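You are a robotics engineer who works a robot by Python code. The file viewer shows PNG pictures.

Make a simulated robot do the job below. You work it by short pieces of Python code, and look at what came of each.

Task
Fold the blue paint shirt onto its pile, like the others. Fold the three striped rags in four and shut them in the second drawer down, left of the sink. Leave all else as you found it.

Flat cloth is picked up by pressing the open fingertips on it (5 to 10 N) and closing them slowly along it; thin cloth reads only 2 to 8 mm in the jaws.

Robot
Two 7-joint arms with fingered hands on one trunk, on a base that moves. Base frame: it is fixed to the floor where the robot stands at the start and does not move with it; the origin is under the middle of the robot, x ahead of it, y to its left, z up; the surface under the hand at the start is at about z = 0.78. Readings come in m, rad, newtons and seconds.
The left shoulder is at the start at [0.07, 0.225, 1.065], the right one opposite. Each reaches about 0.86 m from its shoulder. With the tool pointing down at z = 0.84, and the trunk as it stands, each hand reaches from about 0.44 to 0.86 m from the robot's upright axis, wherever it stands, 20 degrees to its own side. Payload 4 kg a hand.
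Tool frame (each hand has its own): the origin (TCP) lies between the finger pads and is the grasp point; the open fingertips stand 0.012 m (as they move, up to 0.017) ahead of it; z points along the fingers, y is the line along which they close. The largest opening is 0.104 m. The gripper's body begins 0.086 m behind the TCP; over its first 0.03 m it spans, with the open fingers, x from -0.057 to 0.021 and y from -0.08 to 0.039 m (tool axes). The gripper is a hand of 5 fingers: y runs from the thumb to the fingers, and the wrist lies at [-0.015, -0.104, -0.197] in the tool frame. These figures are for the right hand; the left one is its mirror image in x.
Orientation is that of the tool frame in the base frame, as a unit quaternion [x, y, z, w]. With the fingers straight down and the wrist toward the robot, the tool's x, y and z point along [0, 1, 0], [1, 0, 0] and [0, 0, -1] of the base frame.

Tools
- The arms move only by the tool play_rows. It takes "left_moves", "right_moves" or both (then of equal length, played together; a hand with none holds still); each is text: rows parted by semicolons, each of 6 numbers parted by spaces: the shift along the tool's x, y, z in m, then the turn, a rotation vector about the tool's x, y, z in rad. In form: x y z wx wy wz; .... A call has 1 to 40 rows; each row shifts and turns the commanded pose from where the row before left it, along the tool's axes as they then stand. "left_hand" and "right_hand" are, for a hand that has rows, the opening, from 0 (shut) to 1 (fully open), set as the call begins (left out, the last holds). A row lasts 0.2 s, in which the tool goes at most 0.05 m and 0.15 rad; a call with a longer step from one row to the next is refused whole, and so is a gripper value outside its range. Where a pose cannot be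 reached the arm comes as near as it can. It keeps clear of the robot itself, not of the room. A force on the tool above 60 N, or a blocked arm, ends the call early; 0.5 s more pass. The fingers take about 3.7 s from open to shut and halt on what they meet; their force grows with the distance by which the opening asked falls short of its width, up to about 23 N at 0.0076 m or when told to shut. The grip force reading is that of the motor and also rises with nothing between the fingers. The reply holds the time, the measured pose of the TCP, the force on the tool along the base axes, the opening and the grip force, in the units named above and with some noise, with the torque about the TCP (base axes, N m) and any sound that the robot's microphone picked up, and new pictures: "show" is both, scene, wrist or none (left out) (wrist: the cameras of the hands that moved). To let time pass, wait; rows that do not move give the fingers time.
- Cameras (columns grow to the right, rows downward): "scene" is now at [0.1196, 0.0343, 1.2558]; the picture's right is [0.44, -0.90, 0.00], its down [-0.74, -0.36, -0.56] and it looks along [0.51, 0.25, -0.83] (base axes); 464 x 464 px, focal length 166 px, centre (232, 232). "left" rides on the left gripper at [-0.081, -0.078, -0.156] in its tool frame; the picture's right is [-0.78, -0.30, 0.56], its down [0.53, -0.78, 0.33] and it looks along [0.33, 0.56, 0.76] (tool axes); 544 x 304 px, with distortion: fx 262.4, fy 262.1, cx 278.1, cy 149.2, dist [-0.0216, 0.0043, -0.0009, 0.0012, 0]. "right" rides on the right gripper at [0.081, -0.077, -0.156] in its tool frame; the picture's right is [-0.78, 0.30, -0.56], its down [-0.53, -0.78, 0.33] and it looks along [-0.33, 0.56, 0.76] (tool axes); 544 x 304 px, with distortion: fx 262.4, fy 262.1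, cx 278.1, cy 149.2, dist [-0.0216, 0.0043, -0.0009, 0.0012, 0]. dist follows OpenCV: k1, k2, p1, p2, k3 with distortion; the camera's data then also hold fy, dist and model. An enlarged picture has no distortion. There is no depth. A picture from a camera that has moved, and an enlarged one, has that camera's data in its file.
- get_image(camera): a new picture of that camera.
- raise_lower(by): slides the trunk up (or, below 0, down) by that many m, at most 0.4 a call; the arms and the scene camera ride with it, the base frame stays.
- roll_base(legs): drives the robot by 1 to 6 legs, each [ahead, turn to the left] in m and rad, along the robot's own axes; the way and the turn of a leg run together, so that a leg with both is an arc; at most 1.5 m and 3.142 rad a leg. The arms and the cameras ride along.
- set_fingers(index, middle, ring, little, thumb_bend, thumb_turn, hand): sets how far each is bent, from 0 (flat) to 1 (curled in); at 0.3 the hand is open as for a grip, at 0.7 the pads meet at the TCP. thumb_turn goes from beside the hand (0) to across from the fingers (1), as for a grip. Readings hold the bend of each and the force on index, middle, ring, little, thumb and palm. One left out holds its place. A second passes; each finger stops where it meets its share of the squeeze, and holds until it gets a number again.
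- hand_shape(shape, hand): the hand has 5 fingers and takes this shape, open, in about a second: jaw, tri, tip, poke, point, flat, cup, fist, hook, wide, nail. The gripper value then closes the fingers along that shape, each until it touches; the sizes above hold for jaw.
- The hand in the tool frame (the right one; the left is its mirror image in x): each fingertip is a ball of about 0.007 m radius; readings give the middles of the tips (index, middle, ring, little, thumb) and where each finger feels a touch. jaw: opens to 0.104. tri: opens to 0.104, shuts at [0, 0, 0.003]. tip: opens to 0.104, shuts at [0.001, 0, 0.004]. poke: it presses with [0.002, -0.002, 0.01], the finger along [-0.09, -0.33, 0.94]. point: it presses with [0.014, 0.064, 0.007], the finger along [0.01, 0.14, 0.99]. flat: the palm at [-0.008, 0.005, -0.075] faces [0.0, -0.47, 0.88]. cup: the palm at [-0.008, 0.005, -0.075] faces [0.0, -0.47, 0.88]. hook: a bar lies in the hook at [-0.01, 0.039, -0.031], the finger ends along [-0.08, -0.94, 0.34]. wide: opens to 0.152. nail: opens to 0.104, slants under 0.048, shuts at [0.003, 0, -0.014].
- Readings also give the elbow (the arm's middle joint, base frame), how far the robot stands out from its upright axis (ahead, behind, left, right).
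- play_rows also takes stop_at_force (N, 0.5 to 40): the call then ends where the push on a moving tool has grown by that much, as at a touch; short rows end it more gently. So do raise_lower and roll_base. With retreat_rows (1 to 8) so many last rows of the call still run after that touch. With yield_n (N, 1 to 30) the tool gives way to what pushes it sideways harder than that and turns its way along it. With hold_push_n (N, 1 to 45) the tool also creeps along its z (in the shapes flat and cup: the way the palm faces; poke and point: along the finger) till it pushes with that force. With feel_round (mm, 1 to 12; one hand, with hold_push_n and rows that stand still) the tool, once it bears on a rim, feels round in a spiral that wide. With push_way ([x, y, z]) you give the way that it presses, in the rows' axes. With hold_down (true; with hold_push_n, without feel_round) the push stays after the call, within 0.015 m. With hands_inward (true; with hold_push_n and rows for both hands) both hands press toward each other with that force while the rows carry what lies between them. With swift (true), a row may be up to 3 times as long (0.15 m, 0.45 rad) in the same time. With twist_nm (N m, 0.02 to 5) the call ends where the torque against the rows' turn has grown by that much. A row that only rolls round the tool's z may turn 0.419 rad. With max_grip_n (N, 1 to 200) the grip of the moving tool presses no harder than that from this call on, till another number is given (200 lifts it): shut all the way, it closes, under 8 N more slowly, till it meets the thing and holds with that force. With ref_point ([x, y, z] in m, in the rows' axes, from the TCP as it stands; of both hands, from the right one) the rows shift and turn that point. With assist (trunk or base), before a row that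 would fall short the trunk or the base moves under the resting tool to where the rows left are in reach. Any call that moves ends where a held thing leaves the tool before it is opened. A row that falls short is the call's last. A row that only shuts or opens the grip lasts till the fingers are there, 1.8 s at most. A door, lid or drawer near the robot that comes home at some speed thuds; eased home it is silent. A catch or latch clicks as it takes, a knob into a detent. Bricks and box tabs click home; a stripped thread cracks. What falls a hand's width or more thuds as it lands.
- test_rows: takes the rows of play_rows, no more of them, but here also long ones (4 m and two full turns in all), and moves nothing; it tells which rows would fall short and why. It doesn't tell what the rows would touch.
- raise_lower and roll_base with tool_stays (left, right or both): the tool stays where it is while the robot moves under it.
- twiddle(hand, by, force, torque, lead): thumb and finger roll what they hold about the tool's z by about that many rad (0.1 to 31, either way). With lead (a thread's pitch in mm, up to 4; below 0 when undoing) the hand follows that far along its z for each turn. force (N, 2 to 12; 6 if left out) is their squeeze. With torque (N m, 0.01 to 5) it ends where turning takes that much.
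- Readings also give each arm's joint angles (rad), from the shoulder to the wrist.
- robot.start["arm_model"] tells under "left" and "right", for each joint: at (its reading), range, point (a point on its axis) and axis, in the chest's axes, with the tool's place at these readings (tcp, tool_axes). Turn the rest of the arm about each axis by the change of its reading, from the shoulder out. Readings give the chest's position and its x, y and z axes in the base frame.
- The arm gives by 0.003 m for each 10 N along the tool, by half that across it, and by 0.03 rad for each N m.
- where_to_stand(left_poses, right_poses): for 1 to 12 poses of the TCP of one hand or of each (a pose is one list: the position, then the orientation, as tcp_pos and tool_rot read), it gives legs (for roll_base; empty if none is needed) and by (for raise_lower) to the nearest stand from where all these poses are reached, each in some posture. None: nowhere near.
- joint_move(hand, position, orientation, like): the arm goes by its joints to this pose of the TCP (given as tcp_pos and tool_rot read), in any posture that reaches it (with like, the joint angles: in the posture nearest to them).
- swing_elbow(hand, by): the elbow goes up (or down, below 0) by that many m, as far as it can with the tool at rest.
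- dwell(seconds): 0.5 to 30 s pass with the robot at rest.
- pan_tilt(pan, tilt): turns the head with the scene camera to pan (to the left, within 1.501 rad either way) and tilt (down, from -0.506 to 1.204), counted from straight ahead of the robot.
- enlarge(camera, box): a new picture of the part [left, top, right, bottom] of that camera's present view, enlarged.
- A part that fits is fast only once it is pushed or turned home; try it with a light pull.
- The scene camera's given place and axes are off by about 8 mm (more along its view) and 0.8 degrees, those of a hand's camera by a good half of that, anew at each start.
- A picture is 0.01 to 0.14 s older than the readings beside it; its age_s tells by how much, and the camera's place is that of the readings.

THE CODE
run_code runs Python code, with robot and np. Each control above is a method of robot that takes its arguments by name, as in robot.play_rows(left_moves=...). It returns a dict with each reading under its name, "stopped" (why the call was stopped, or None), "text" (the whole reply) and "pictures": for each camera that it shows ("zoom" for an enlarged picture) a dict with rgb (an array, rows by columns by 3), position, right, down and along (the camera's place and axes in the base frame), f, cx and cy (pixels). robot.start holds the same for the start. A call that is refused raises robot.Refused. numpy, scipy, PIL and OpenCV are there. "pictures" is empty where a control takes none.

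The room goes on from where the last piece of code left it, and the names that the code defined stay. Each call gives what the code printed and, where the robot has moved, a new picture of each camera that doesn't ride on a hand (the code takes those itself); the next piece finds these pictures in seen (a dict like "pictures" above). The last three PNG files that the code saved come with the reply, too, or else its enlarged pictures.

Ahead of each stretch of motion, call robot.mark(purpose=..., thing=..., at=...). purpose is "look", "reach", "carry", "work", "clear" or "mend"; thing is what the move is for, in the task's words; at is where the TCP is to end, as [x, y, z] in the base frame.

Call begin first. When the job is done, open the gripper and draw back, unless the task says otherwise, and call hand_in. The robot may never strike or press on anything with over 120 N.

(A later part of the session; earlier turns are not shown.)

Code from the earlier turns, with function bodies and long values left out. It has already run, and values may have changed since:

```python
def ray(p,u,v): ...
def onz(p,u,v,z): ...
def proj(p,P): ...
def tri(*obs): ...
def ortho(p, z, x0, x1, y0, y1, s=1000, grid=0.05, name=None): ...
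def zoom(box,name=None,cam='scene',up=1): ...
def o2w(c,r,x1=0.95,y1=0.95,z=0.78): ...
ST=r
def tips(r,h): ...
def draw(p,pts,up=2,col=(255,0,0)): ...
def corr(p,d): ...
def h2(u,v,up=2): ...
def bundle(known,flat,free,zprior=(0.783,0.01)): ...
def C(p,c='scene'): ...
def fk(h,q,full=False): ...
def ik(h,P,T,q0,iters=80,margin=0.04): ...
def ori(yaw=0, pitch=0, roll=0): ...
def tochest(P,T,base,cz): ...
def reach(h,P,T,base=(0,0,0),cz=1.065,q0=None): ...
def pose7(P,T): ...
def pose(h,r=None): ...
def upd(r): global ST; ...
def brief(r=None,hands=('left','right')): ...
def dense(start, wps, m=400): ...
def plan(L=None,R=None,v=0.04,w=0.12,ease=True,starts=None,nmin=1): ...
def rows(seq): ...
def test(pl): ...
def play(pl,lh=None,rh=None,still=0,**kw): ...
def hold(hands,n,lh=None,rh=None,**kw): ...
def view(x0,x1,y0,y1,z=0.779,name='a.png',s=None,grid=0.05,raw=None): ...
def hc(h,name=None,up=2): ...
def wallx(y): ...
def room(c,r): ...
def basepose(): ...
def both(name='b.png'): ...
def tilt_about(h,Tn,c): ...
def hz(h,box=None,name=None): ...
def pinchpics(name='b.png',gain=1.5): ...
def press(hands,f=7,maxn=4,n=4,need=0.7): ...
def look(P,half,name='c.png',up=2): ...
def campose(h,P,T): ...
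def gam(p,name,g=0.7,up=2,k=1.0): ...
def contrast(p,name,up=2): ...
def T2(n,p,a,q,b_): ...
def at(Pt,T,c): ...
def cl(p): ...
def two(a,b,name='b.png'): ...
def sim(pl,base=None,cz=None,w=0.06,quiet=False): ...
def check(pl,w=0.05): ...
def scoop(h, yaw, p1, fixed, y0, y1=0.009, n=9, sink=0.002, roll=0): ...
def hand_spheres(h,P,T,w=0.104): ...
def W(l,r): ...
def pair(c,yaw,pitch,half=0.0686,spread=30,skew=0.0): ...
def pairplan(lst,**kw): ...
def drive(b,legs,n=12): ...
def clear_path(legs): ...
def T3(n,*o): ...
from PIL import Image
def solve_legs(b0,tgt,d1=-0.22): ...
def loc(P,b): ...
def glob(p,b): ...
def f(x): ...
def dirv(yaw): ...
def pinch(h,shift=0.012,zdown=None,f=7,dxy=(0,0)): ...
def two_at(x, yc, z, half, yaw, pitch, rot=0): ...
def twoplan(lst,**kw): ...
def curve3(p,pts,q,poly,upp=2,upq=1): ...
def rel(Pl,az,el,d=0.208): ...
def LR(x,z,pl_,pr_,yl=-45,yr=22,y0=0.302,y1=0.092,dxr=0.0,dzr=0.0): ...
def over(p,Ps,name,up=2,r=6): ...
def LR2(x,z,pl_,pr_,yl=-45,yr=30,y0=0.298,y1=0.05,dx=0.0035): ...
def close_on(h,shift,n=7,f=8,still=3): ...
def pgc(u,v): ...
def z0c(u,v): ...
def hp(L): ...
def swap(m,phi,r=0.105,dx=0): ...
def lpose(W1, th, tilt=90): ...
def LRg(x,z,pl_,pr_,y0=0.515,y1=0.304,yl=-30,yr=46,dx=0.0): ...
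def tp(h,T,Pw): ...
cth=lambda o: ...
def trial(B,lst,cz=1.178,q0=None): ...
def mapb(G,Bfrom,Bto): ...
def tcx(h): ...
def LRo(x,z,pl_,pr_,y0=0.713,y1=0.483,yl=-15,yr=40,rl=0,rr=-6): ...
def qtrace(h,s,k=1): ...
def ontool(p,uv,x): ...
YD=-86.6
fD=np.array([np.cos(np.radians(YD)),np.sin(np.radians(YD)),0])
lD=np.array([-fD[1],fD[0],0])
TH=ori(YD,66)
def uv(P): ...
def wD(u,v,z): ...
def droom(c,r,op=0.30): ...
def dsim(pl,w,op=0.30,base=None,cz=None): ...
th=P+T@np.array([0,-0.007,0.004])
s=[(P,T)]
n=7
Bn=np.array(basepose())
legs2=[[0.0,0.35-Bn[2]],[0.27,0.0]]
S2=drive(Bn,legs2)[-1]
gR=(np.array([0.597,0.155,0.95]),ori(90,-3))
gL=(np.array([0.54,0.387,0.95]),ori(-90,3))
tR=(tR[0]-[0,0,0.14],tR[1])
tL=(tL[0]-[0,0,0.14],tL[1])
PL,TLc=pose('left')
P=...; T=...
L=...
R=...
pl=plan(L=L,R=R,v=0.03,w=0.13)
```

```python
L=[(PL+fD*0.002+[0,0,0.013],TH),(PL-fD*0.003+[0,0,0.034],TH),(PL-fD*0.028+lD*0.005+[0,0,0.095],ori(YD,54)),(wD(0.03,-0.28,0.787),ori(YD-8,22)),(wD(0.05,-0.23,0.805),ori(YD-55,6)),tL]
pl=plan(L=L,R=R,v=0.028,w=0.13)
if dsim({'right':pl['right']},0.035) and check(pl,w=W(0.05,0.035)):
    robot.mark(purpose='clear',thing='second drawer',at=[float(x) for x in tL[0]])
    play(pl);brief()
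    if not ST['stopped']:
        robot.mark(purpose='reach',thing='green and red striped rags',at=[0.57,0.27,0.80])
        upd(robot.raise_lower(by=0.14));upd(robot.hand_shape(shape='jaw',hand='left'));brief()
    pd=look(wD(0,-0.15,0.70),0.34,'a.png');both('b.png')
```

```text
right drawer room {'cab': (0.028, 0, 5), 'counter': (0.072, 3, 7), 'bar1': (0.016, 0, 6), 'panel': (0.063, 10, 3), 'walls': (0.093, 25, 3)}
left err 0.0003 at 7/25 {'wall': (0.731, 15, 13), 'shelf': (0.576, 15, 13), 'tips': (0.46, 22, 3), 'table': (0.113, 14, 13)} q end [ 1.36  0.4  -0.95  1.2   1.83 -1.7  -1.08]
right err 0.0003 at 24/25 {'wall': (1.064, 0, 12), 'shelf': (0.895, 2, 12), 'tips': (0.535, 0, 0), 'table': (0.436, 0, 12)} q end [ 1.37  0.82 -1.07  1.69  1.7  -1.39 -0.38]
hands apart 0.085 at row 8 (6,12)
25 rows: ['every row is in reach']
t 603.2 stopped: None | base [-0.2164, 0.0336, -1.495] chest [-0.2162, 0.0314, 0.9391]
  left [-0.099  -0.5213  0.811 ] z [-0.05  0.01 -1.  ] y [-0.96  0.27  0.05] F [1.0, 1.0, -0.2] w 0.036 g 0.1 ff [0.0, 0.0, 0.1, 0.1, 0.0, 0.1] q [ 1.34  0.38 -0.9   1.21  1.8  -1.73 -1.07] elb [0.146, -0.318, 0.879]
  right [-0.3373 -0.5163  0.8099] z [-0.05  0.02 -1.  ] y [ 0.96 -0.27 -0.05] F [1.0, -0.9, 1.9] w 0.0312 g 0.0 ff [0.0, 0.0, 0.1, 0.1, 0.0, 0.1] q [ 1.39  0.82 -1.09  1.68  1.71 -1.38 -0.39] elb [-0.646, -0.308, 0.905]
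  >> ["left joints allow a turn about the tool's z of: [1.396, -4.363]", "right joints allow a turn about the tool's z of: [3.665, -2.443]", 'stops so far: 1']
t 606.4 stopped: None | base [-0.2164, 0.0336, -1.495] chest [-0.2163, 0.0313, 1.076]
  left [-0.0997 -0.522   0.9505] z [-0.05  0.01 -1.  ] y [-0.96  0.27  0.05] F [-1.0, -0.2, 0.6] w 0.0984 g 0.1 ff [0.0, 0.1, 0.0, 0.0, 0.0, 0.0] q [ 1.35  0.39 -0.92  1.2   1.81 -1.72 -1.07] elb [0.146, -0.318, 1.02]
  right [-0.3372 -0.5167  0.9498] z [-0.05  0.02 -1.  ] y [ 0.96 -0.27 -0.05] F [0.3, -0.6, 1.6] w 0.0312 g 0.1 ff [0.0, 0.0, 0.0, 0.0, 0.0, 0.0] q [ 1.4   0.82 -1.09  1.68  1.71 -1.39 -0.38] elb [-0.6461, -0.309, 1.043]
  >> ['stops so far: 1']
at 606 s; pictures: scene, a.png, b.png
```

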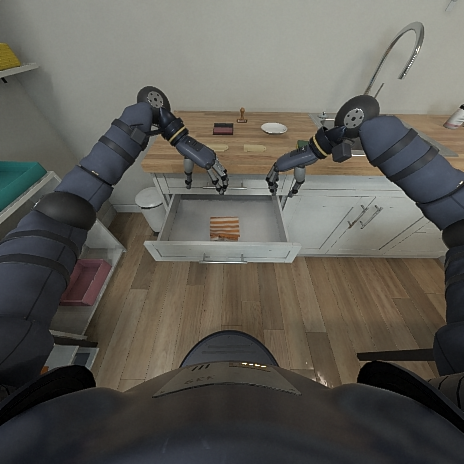

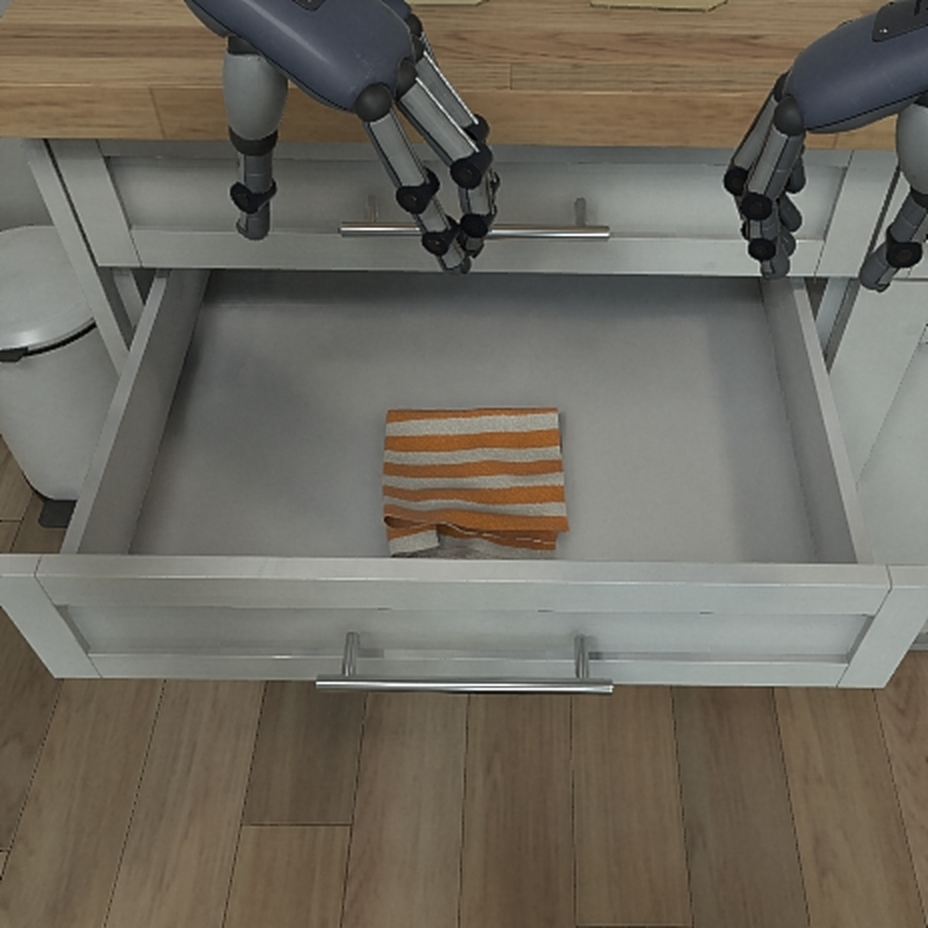

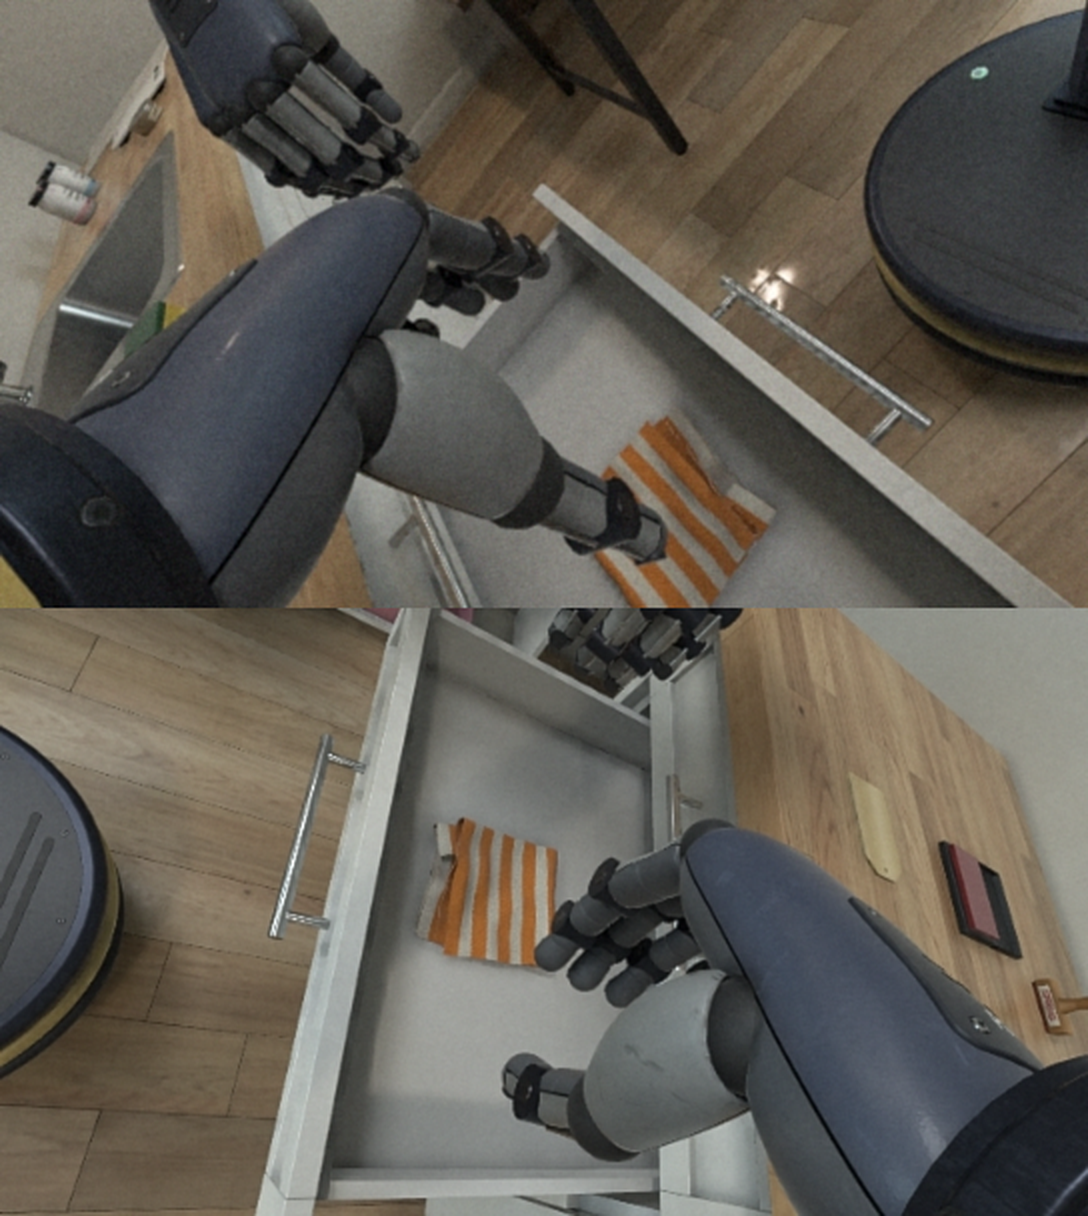

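```python
zl=hz('left',[290,195,400,290]);zr=hz('right',[190,95,300,190])
Image.fromarray(np.vstack([zl['rgb'],zr['rgb']])).resize((1088,1228),Image.LANCZOS).save('b.png')
pd=look(wD(0,-0.13,0.65),0.11,'a.png')
```

```text
at 606 s; pictures: b.png, a.png
```

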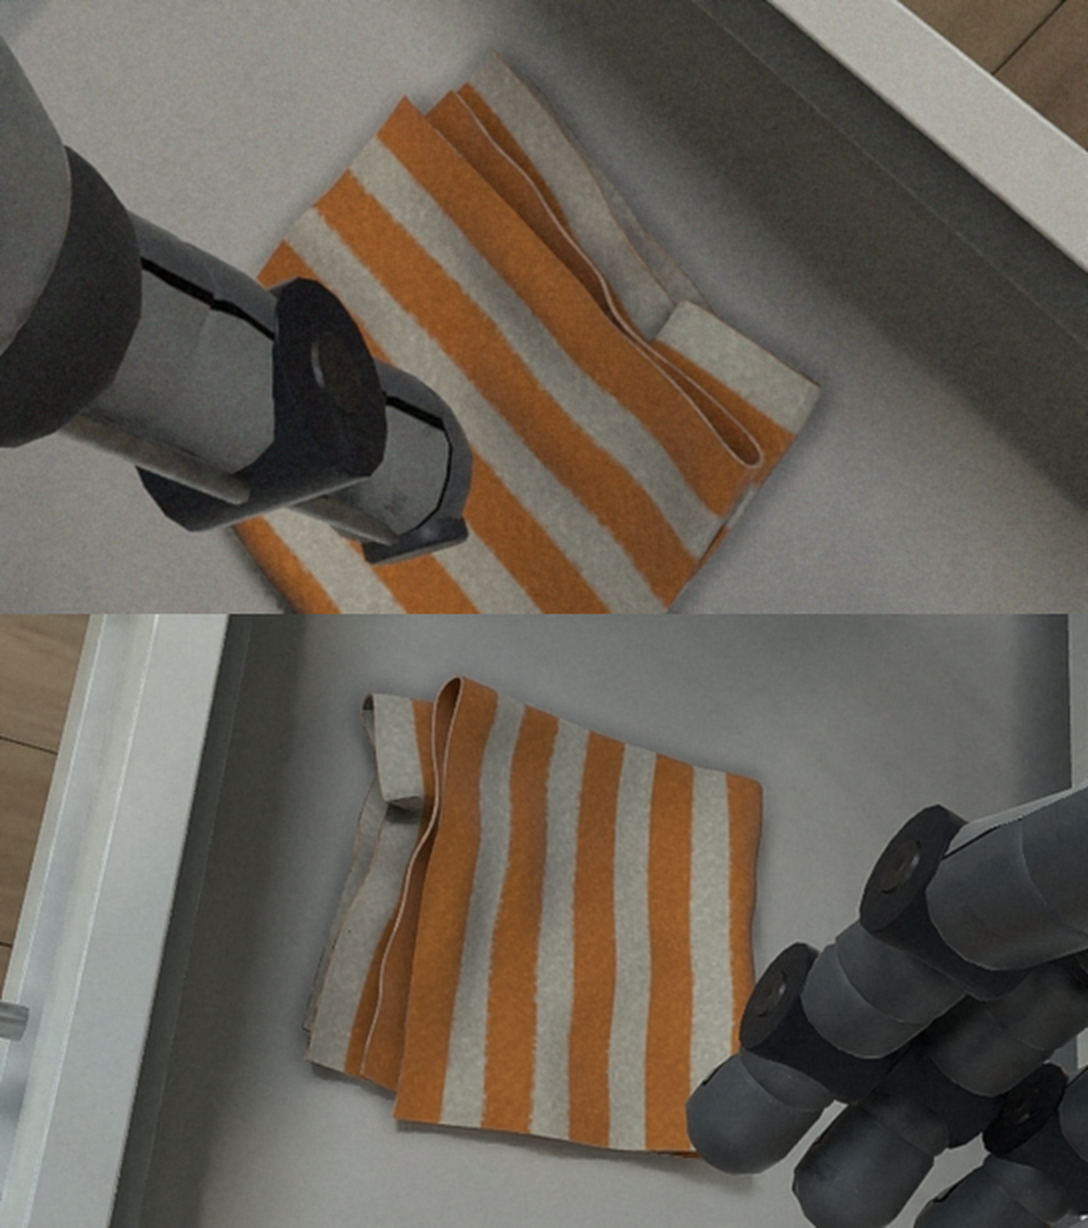

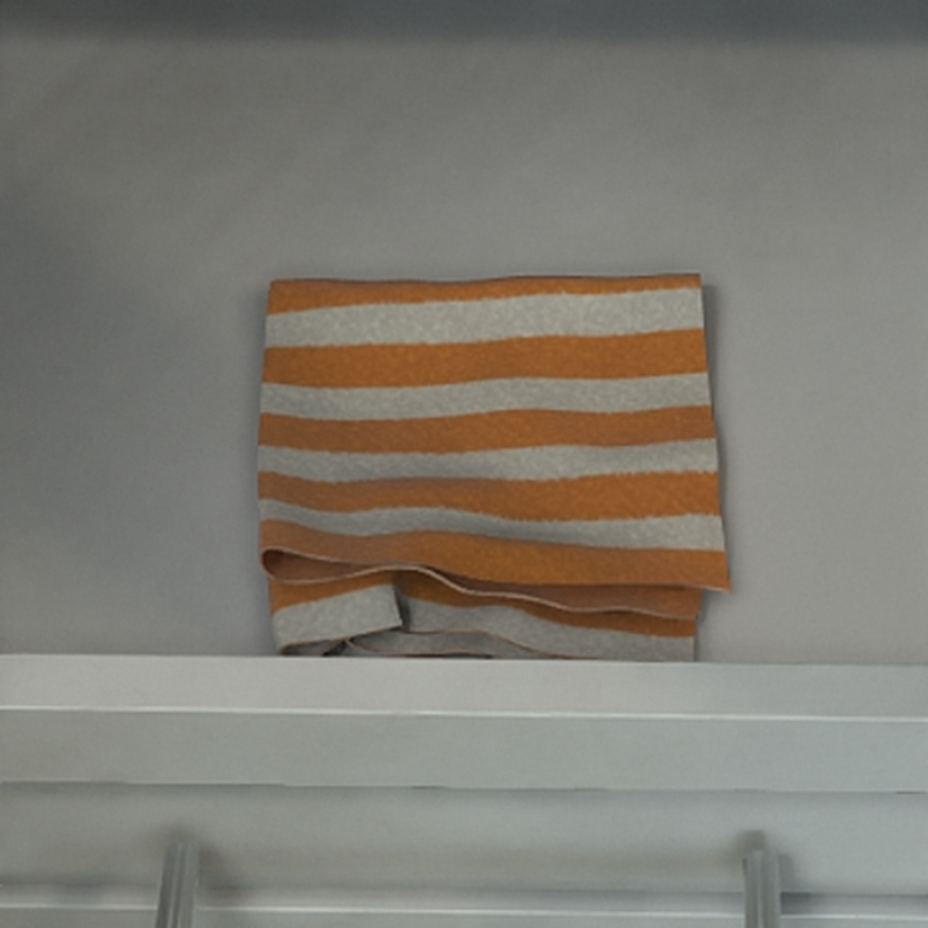

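```python
Bn=np.array(basepose());legs2=[[0.0,0.35-Bn[2]],[0.27,0.0]]
mn={}
for b in drive(Bn,legs2,10):
    for h in ('left','right'):
        G=mapb(pose(h),Bn,b);e=glob(loc(ST[h+'_elbow'],Bn),b)
        for c,r in hand_spheres(h,*G,0.1 if h=='left' else 0.035)+[(np.array([e[0],e[1],ST[h+'_elbow'][2]]),0.06)]:
            for k,d in {**room(c,r),**droom(c,r)}.items(): mn[k]=min(mn.get(k,9),round(float(d),3))
print(mn)
if min(mn.values())>0.04:
    robot.mark(purpose='reach',thing='green and red striped rags',at=[0.57,0.27,0.80])
    upd(robot.roll_base(legs=legs2));brief()
    zz=view(0.40,0.76,-0.05,0.47,name='a.png',raw='b.png');ql,qr=both('c.png')
```

```text
{'wall': 0.334, 'shelf': 0.135, 'table': 0.154, 'cab': 0.186, 'counter': 0.158, 'bar1': 0.212, 'panel': 0.207, 'walls': 0.222}
t 613.1 stopped: None | base [0.0362, 0.1265, 0.351] chest [0.037, 0.1251, 1.076]
  left [0.5365 0.3891 0.9499] z [ 0.   -0.05 -1.  ] y [ 0.   -1.    0.05] F [-0.9, -0.3, 1.6] w 0.0979 g 0.1 ff [0.1, 0.0, 0.0, 0.1, 0.1, 0.0] q [ 1.35  0.39 -0.92  1.21  1.81 -1.72 -1.07] elb [0.273, 0.57, 1.019]
  right [0.597  0.1592 0.9494] z [-0.   -0.05 -1.  ] y [-0.01  1.   -0.05] F [0.2, -0.1, 1.1] w 0.0312 g 0.1 ff [0.1, 0.0, 0.1, 0.1, 0.0, 0.0] q [ 1.39  0.82 -1.08  1.68  1.71 -1.39 -0.38] elb [0.481, -0.195, 1.043]
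  >> ['stops so far: 1']
at 614 s; pictures: scene, b.png, a.png, c.png
```

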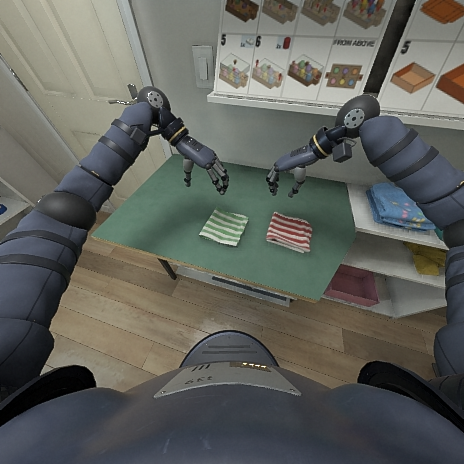

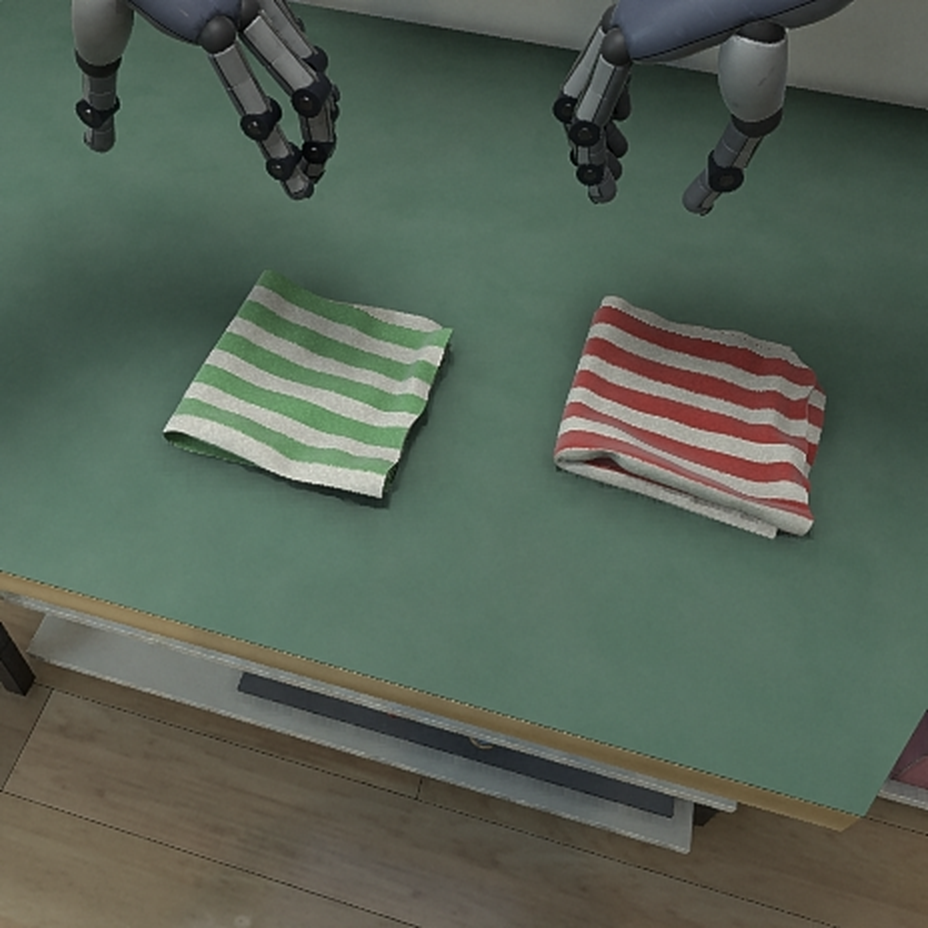

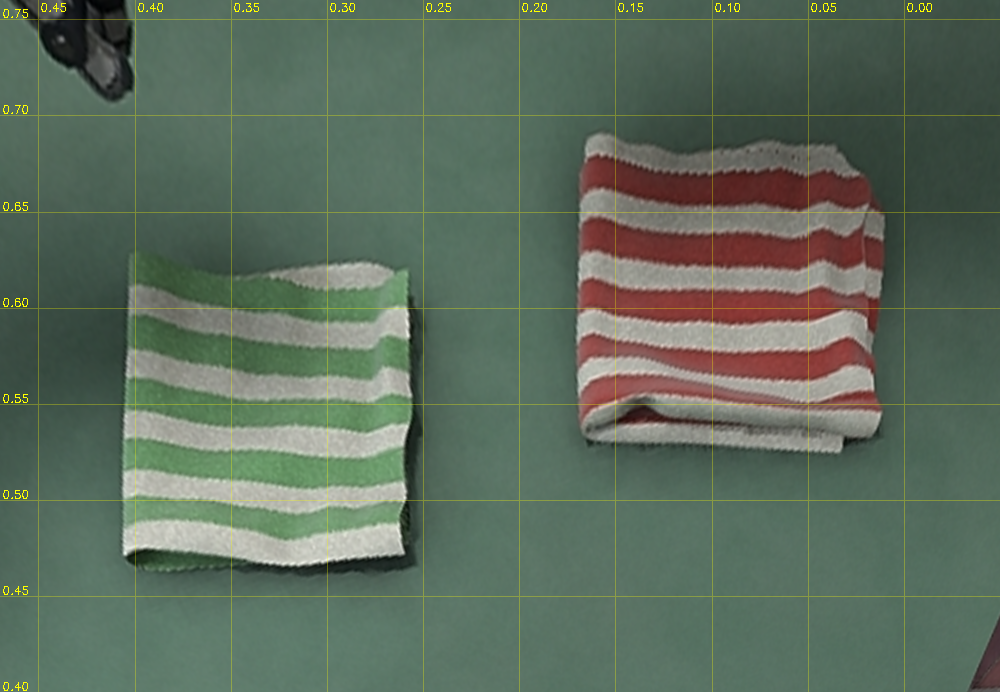

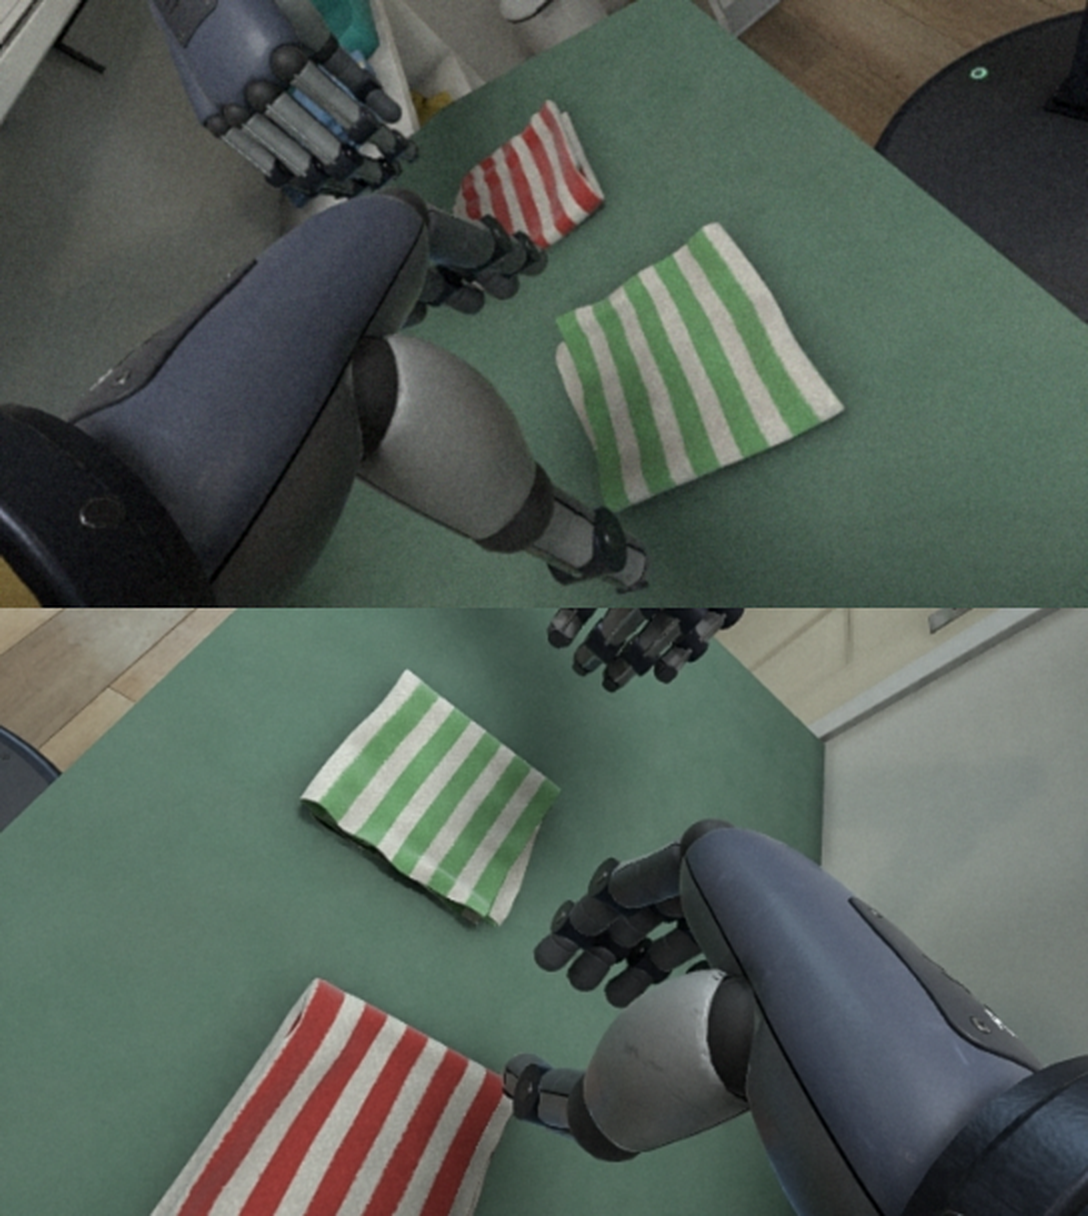

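```python
p=C(zz)
T3('g near',(p,(164,433)),(ql,(843,407)),(qr,(408,62)))
T3('g far',(p,(265,271)),(ql,(616,510)),(qr,(559,181)))
T3('r near',(p,(555,462)),(ql,(604,200)),(qr,(318,370)))
curve3(p,[(566,400),(582,355),(596,315)],qr,[(318,370),(400,412),(500,468)],2,2)
print(onz(p,*h2(604,299),0.795))
```

```text
g near [0.4623 0.3962 0.7941] [0.0017, 0.0033, 0.0019]
g far [0.6056 0.3917 0.7991] [0.0018, 0.0008, 0.0015]
r near [0.5284 0.1674 0.7887] [0.0017, 0.0017, 0.0013]
(566, 400) [0.5784 0.1702 0.7866] 0.0001 [396. 410.]
(582, 355) [0.615  0.1684 0.7919] 0.0001 [449. 439.]
(596, 315) [0.6508 0.1668 0.7952] 0.0001 [497. 467.]
[0.668  0.1647 0.795 ]
at 614 s; pictures: none, as the robot has not moved
```

```python
TLg=ori(-91.5,6);TRr=ori(90,-3)
L=[(np.array([0.533,0.3865,0.85]),TLg),(np.array([0.532,0.3855,0.809]),TLg)]
R=[(np.array([0.595,0.1575,0.85]),TRr),(np.array([0.595,0.157,0.809]),TRr)]
pl=plan(L=L,R=R,v=0.014)
if check(pl,w=W(0.035,0.035)):
    play(pl,lh=0.31,rh=0.31,still=1);brief();print(tips(ST,'left')[[0,1,4]],tips(ST,'right')[[0,1,4]])
    pz=look([0.565,0.27,0.80],0.20,'a.png');ql,qr=both('c.png')
```

```text
left err 0.0003 at 8/12 {'wall': (0.38, 6, 11), 'shelf': (0.173, 0, 11), 'tips': (0.012, 12, 3), 'table': (0.054, 12, 4)} q end [ 1.1   0.41 -0.96  1.19  1.74 -1.56 -1.29]
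right err 0.0003 at 2/12 {'wall': (0.334, 0, 7), 'shelf': (0.135, 0, 11), 'tips': (0.015, 12, 0), 'table': (0.048, 12, 4)} q end [ 1.14  0.85 -1.18  1.7   1.57 -1.13 -0.48]
hands apart 0.121 at row 0 (5,4)
12 rows: ['every row is in reach']
t 618.8 stopped: None | base [0.0361, 0.1265, 0.353] chest [0.0362, 0.1247, 1.0763]
  left [0.5307 0.3849 0.8093] z [-0.01 -0.1  -0.99] y [-0.03 -0.99  0.1 ] F [-0.6, -0.3, 3.2] w 0.0346 g 0.1 ff [0.1, 0.0, 0.1, 0.0, 0.0, 0.1] q [ 1.09  0.4  -0.94  1.19  1.72 -1.58 -1.28] elb [0.247, 0.564, 0.944]
  right [0.5944 0.1567 0.8095] z [-0.   -0.05 -1.  ] y [-0.    1.   -0.05] F [0.1, 1.1, 0.3] w 0.0312 g 0.1 ff [0.1, 0.0, 0.0, 0.0, 0.0, 0.1] q [ 1.14  0.85 -1.17  1.7   1.57 -1.13 -0.48] elb [0.462, -0.21, 0.987]
  >> ["left joints allow a turn about the tool's z of: [1.745, -4.014]", "right joints allow a turn about the tool's z of: [3.142, -2.618]", 'stops so far: 1']
[[0.5237 0.3621 0.8081]
 [0.5412 0.3603 0.8078]
 [0.5316 0.4082 0.8048]] [[0.5883 0.1791 0.8044]
 [0.6058 0.1807 0.8043]
 [0.5945 0.1331 0.8074]]
at 619 s; pictures: scene, a.png, c.png
```

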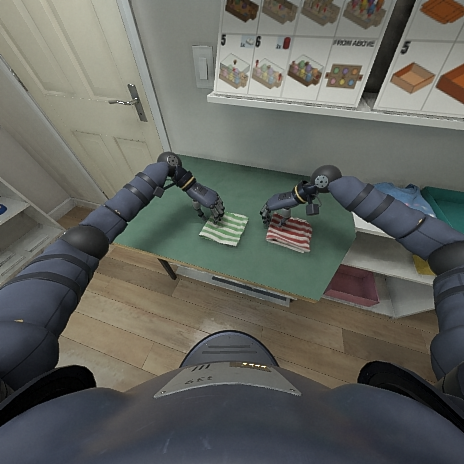

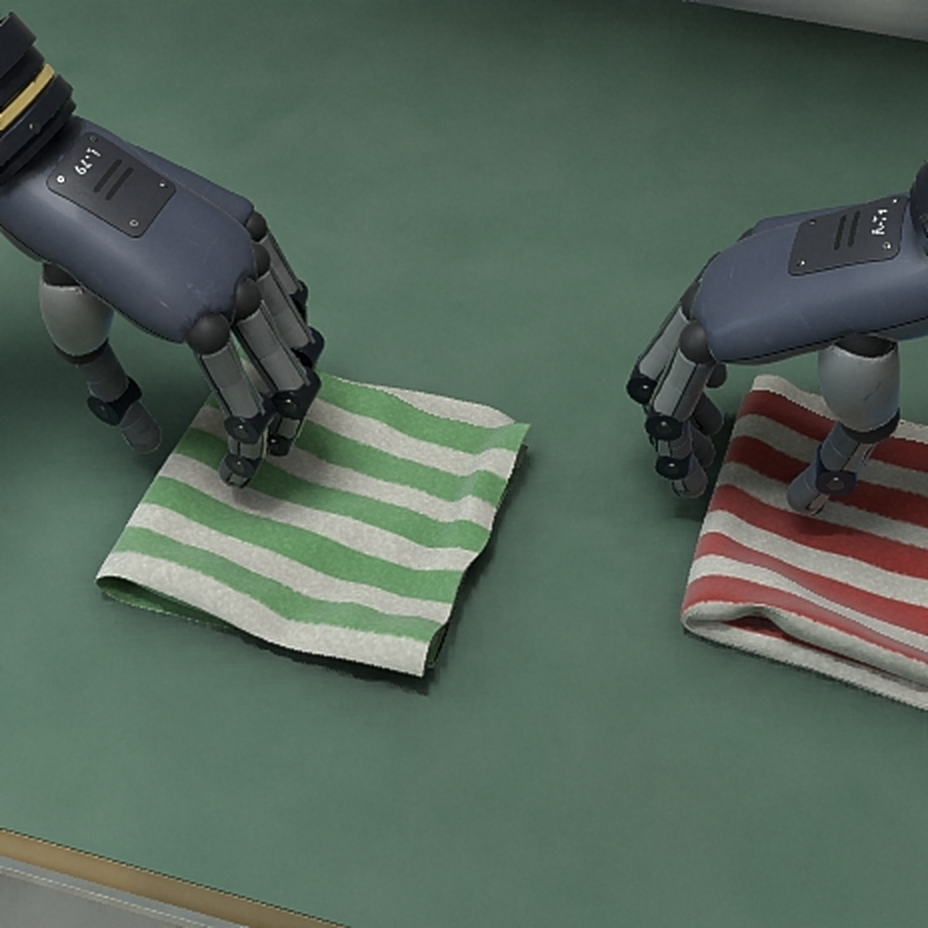

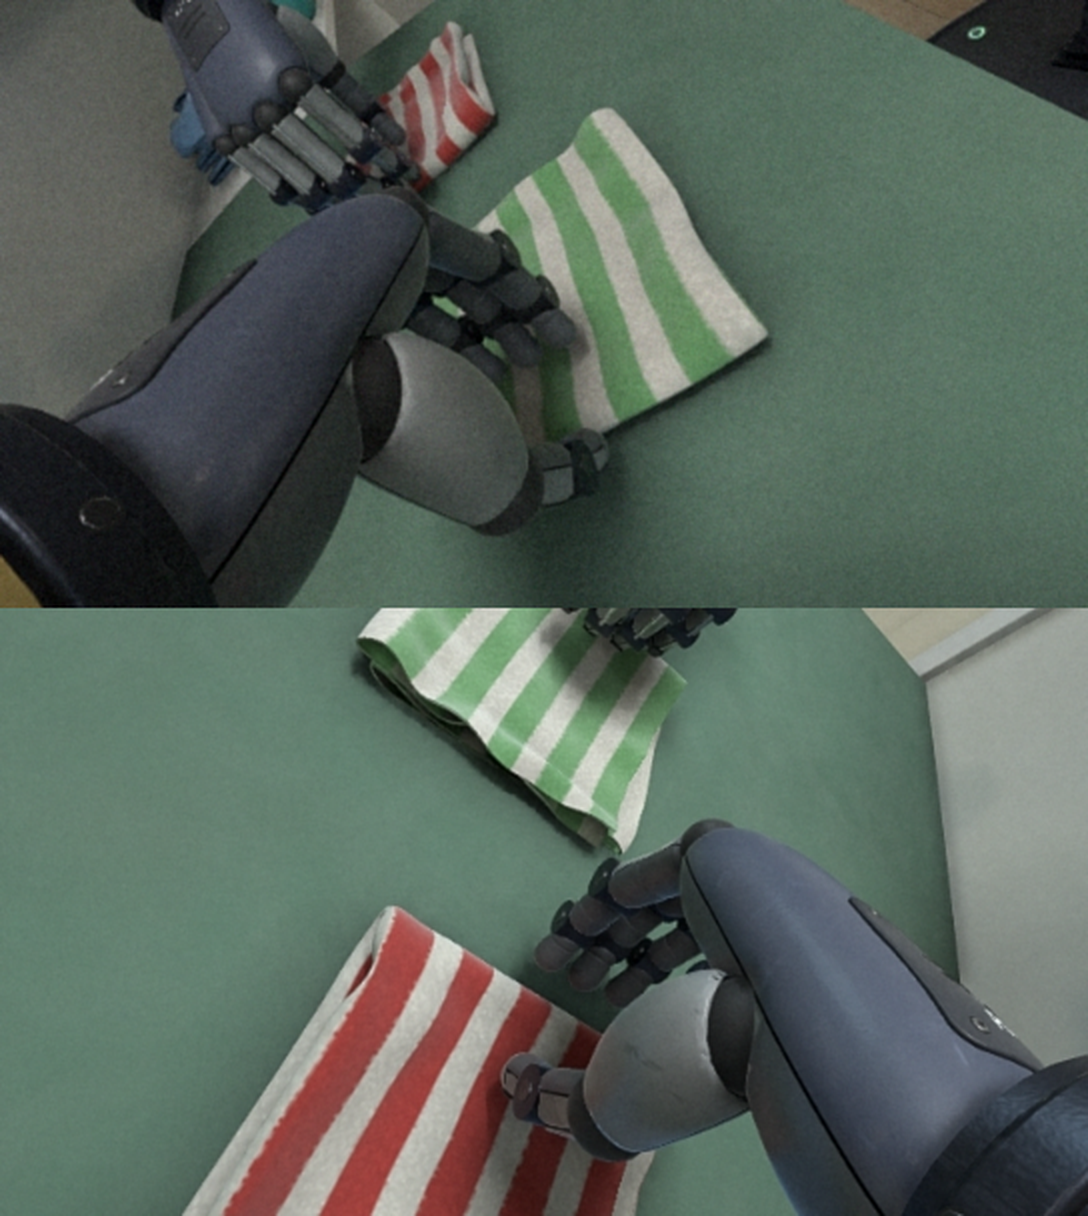

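```python
seq={h:[(pose(h)[0]-[0,0,d],pose(h)[1]) for d in (0,0.007,0.0125)] for h in ('left','right')}
play(seq)
press(['left','right'],f=5,maxn=2,n=3);brief();print(tips(ST,'left')[[0,1,4]],tips(ST,'right')[[0,1,4]])
pl={**scoop('right',90,20,'thumb',0.0235,0.009,n=7,sink=-0.001),**scoop('left',-91.5,-12,'fingers',0.0235,0.009,n=7,sink=-0.001)}
r=robot.test_rows(**{h+'_moves':'; '.join(rows(s)) for h,s in pl.items()});print([l for l in r['text'].split('\n') if 'fingertips at' not in l])
if 'every row' in r['text']:
    play(pl,lh=0,rh=0,still=2);brief();print(ST['left_fingertips'],ST['right_fingertips'])
pz=look([0.565,0.27,0.80],0.20,'a.png');ql,qr=both('c.png')
```

```text
t 621.6 stopped: None | base [0.0361, 0.1265, 0.353] chest [0.0357, 0.1246, 1.076]
  left [0.5312 0.3846 0.7949] z [-0.  -0.1 -1. ] y [-0.03 -0.99  0.1 ] F [1.8, -0.6, 4.7] w 0.0334 g 0.0 ff [0.0, 0.1, 0.1, 0.0, 3.5, 0.1] q [ 1.09  0.4  -0.97  1.18  1.73 -1.55 -1.31] elb [0.246, 0.564, 0.942]
  right [0.5945 0.1564 0.7939] z [ 0.   -0.05 -1.  ] y [ 0.    1.   -0.05] F [0.7, -0.6, 2.3] w 0.0312 g 0.1 ff [1.1, 0.0, 0.0, 0.0, 0.0, 0.0] q [ 1.11  0.85 -1.18  1.69  1.55 -1.11 -0.5 ] elb [0.46, -0.209, 0.98]
  >> ["left joints allow a turn about the tool's z of: [1.745, -4.014]", "right joints allow a turn about the tool's z of: [3.142, -2.618]", 'stops so far: 1']
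[[0.5242 0.3618 0.7937]
 [0.5417 0.36   0.7934]
 [0.5316 0.4087 0.79  ]] [[0.5884 0.1788 0.7888]
 [0.6059 0.1804 0.7887]
 [0.5946 0.1328 0.7918]]
['every row is in reach']
t 623.9 stopped: None | base [0.0361, 0.1265, 0.351] chest [0.0358, 0.1247, 1.076]
  left [0.5304 0.3693 0.7987] z [ 0.01  0.2  -0.98] y [-0.03 -0.98 -0.2 ] F [-1.8, -5.7, -1.4] w 0.0 g 22.8 ff [0.0, 0.0, 0.0, 0.1, 0.1, 0.0] q [ 1.17  0.35 -1.1   1.31  1.51 -1.56 -1.09] elb [0.266, 0.554, 0.962]
  right [0.5949 0.1399 0.8004] z [ 0.    0.34 -0.94] y [-0.    0.94  0.34] F [1.5, -1.0, 5.1] w 0.0 g 23.1 ff [0.0, 0.1, 0.0, 0.0, 0.0, 0.0] q [ 0.83  1.01 -0.96  1.72  1.93 -0.83 -0.93] elb [0.412, -0.265, 0.957]
  >> ["left joints allow a turn about the tool's z of: [1.92, -3.84]", "right joints allow a turn about the tool's z of: [0.349, -2.618]", 'stops so far: 1']
[[-0.0076, 0.0038, 0.0039], [0.012, 0.0053, 0.0051], [0.0271, 0.0001, 0.0004], [0.0429, 0.0011, -0.0117], [0.0001, -0.0101, 0.0051]] [[0.0076, 0.0039, 0.0053], [-0.0106, 0.0038, 0.0045], [-0.028, -0.0003, 0.0013], [-0.043, 0.0021, -0.0124], [-0.0002, -0.0054, 0.0036]]
at 624 s; pictures: scene, a.png, c.png
```

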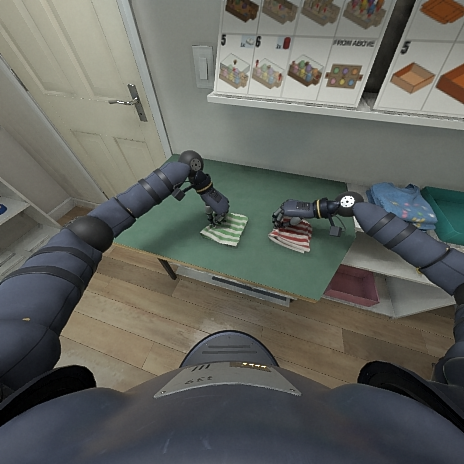

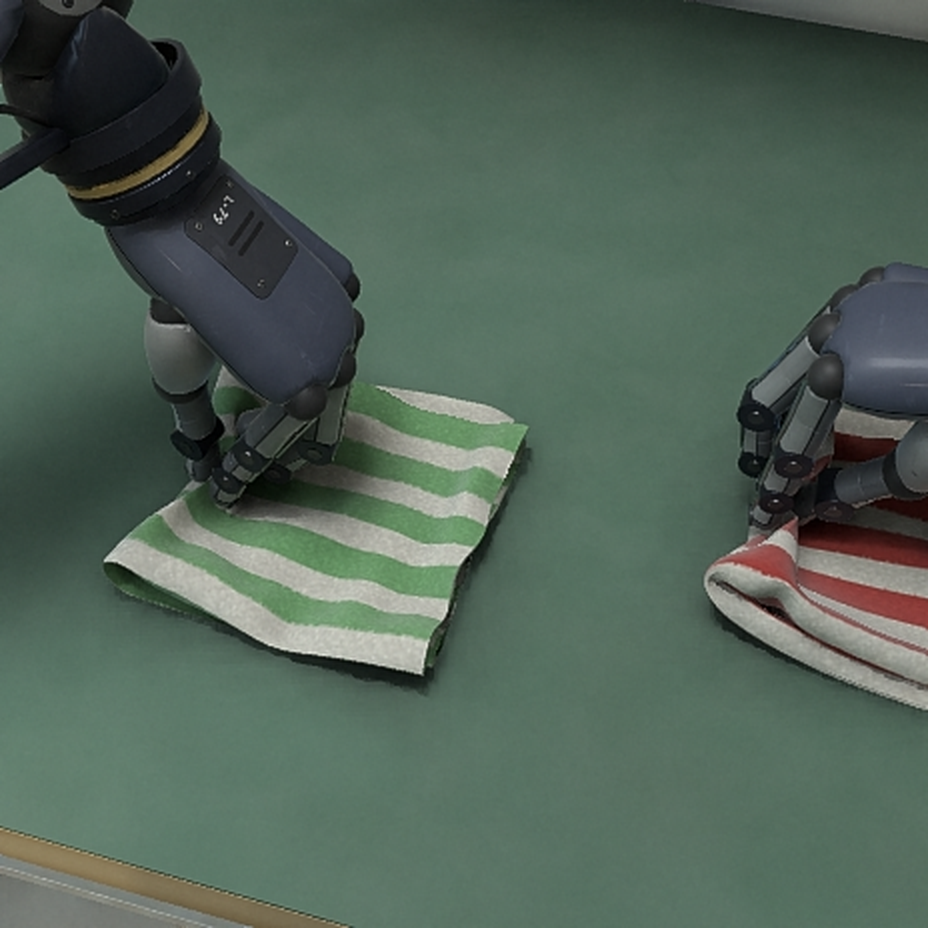

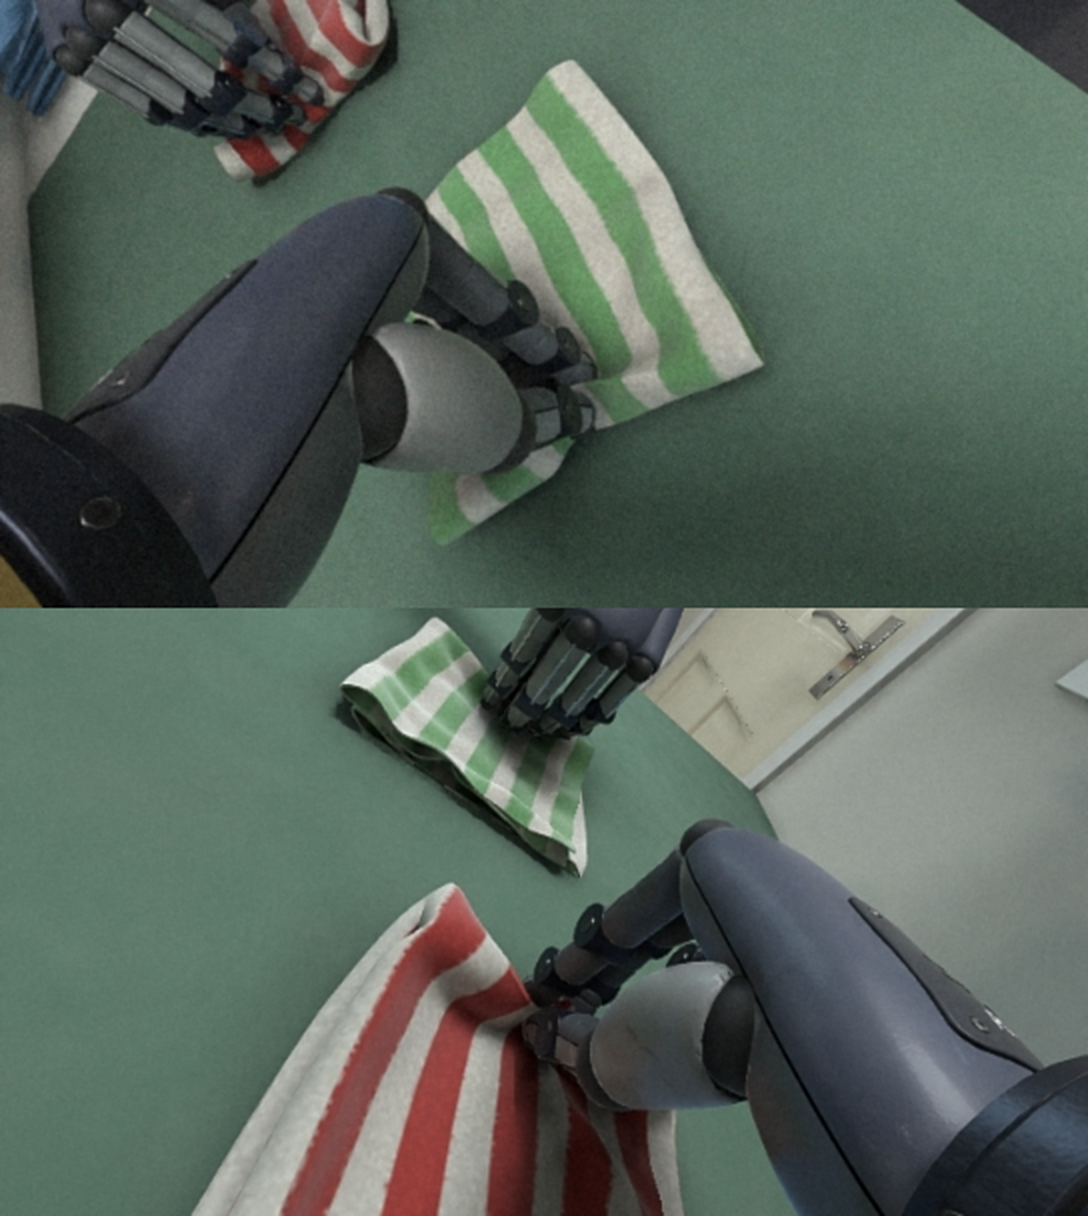

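```python
L=[(np.array([0.53,0.355,0.84]),ori(-91,-8)),(np.array([0.525,0.315,0.905]),ori(-86,0)),(np.array([0.515,0.30,0.98]),ori(-72,8))]
R=[(np.array([0.595,0.125,0.84]),ori(90,16)),(np.array([0.592,0.08,0.905]),ori(86,12)),(np.array([0.58,0.05,0.98]),ori(76,12))]
pl=plan(L=L,R=R,v=0.022)
if check(pl,w=W(0.01,0.01)):
    robot.mark(purpose='carry',thing='green and red striped rags',at=[0.55,0.175,0.98])
    play(pl,still=2);brief()
    pz=look([0.55,0.175,0.90],0.22,'a.png');ql,qr=both('c.png')
```

```text
left err 0.0002 at 11/11 {'wall': (0.389, 1, 11), 'shelf': (0.187, 3, 11), 'tips': (0.003, 0, 0), 'table': (0.032, 0, 4)} q end [ 1.27  0.4  -0.86  1.58  1.68 -1.47 -0.51]
right err 0.0002 at 11/11 {'wall': (0.34, 2, 7), 'shelf': (0.153, 10, 7), 'tips': (0.003, 0, 3), 'table': (0.04, 0, 8)} q end [ 1.17  1.31 -0.86  1.96  1.89 -1.1  -0.37]
hands apart 0.135 at row 0 (7,4)
11 rows: ['every row is in reach']
t 629.4 stopped: stopped in row 4 (left hand): the force on the tool passed its limit at 81 N (the readings are from after the stop); the commanded pose is now the measured one | base [0.0361, 0.1265, 0.353] chest [0.037, 0.1252, 1.076]
  left [0.5306 0.3558 0.8374] z [-0.    0.14 -0.99] y [-0.02 -0.99 -0.14] F [-1.0, -0.6, 1.1] w 0.0 g 23.1 ff [0.1, 0.0, 0.0, 0.0, 0.1, 0.0] q [ 1.21  0.34 -1.05  1.33  1.58 -1.6  -1.04] elb [0.271, 0.553, 0.972]
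  right [0.5956 0.1264 0.836 ] z [ 0.    0.28 -0.96] y [0.   0.96 0.28] F [1.4, -1.1, 2.2] w 0.0 g 23.4 ff [0.1, 0.0, 0.0, 0.0, 0.0, 0.0] q [ 0.91  1.05 -0.95  1.76  1.89 -0.92 -0.8 ] elb [0.415, -0.271, 0.976]
  >> ["left joints allow a turn about the tool's z of: [1.92, -2.269]", "right joints allow a turn about the tool's z of: [3.142, -2.618]", 'stops so far: 2, the hardest at 81 N', 'stopped in row 4 (left hand): the force on the tool passed its limit at 81 N (the readings are from after the stop); the commanded pose is now the measured one']
at 630 s; hardest force stop 81 N; pictures: scene, a.png, c.png
```

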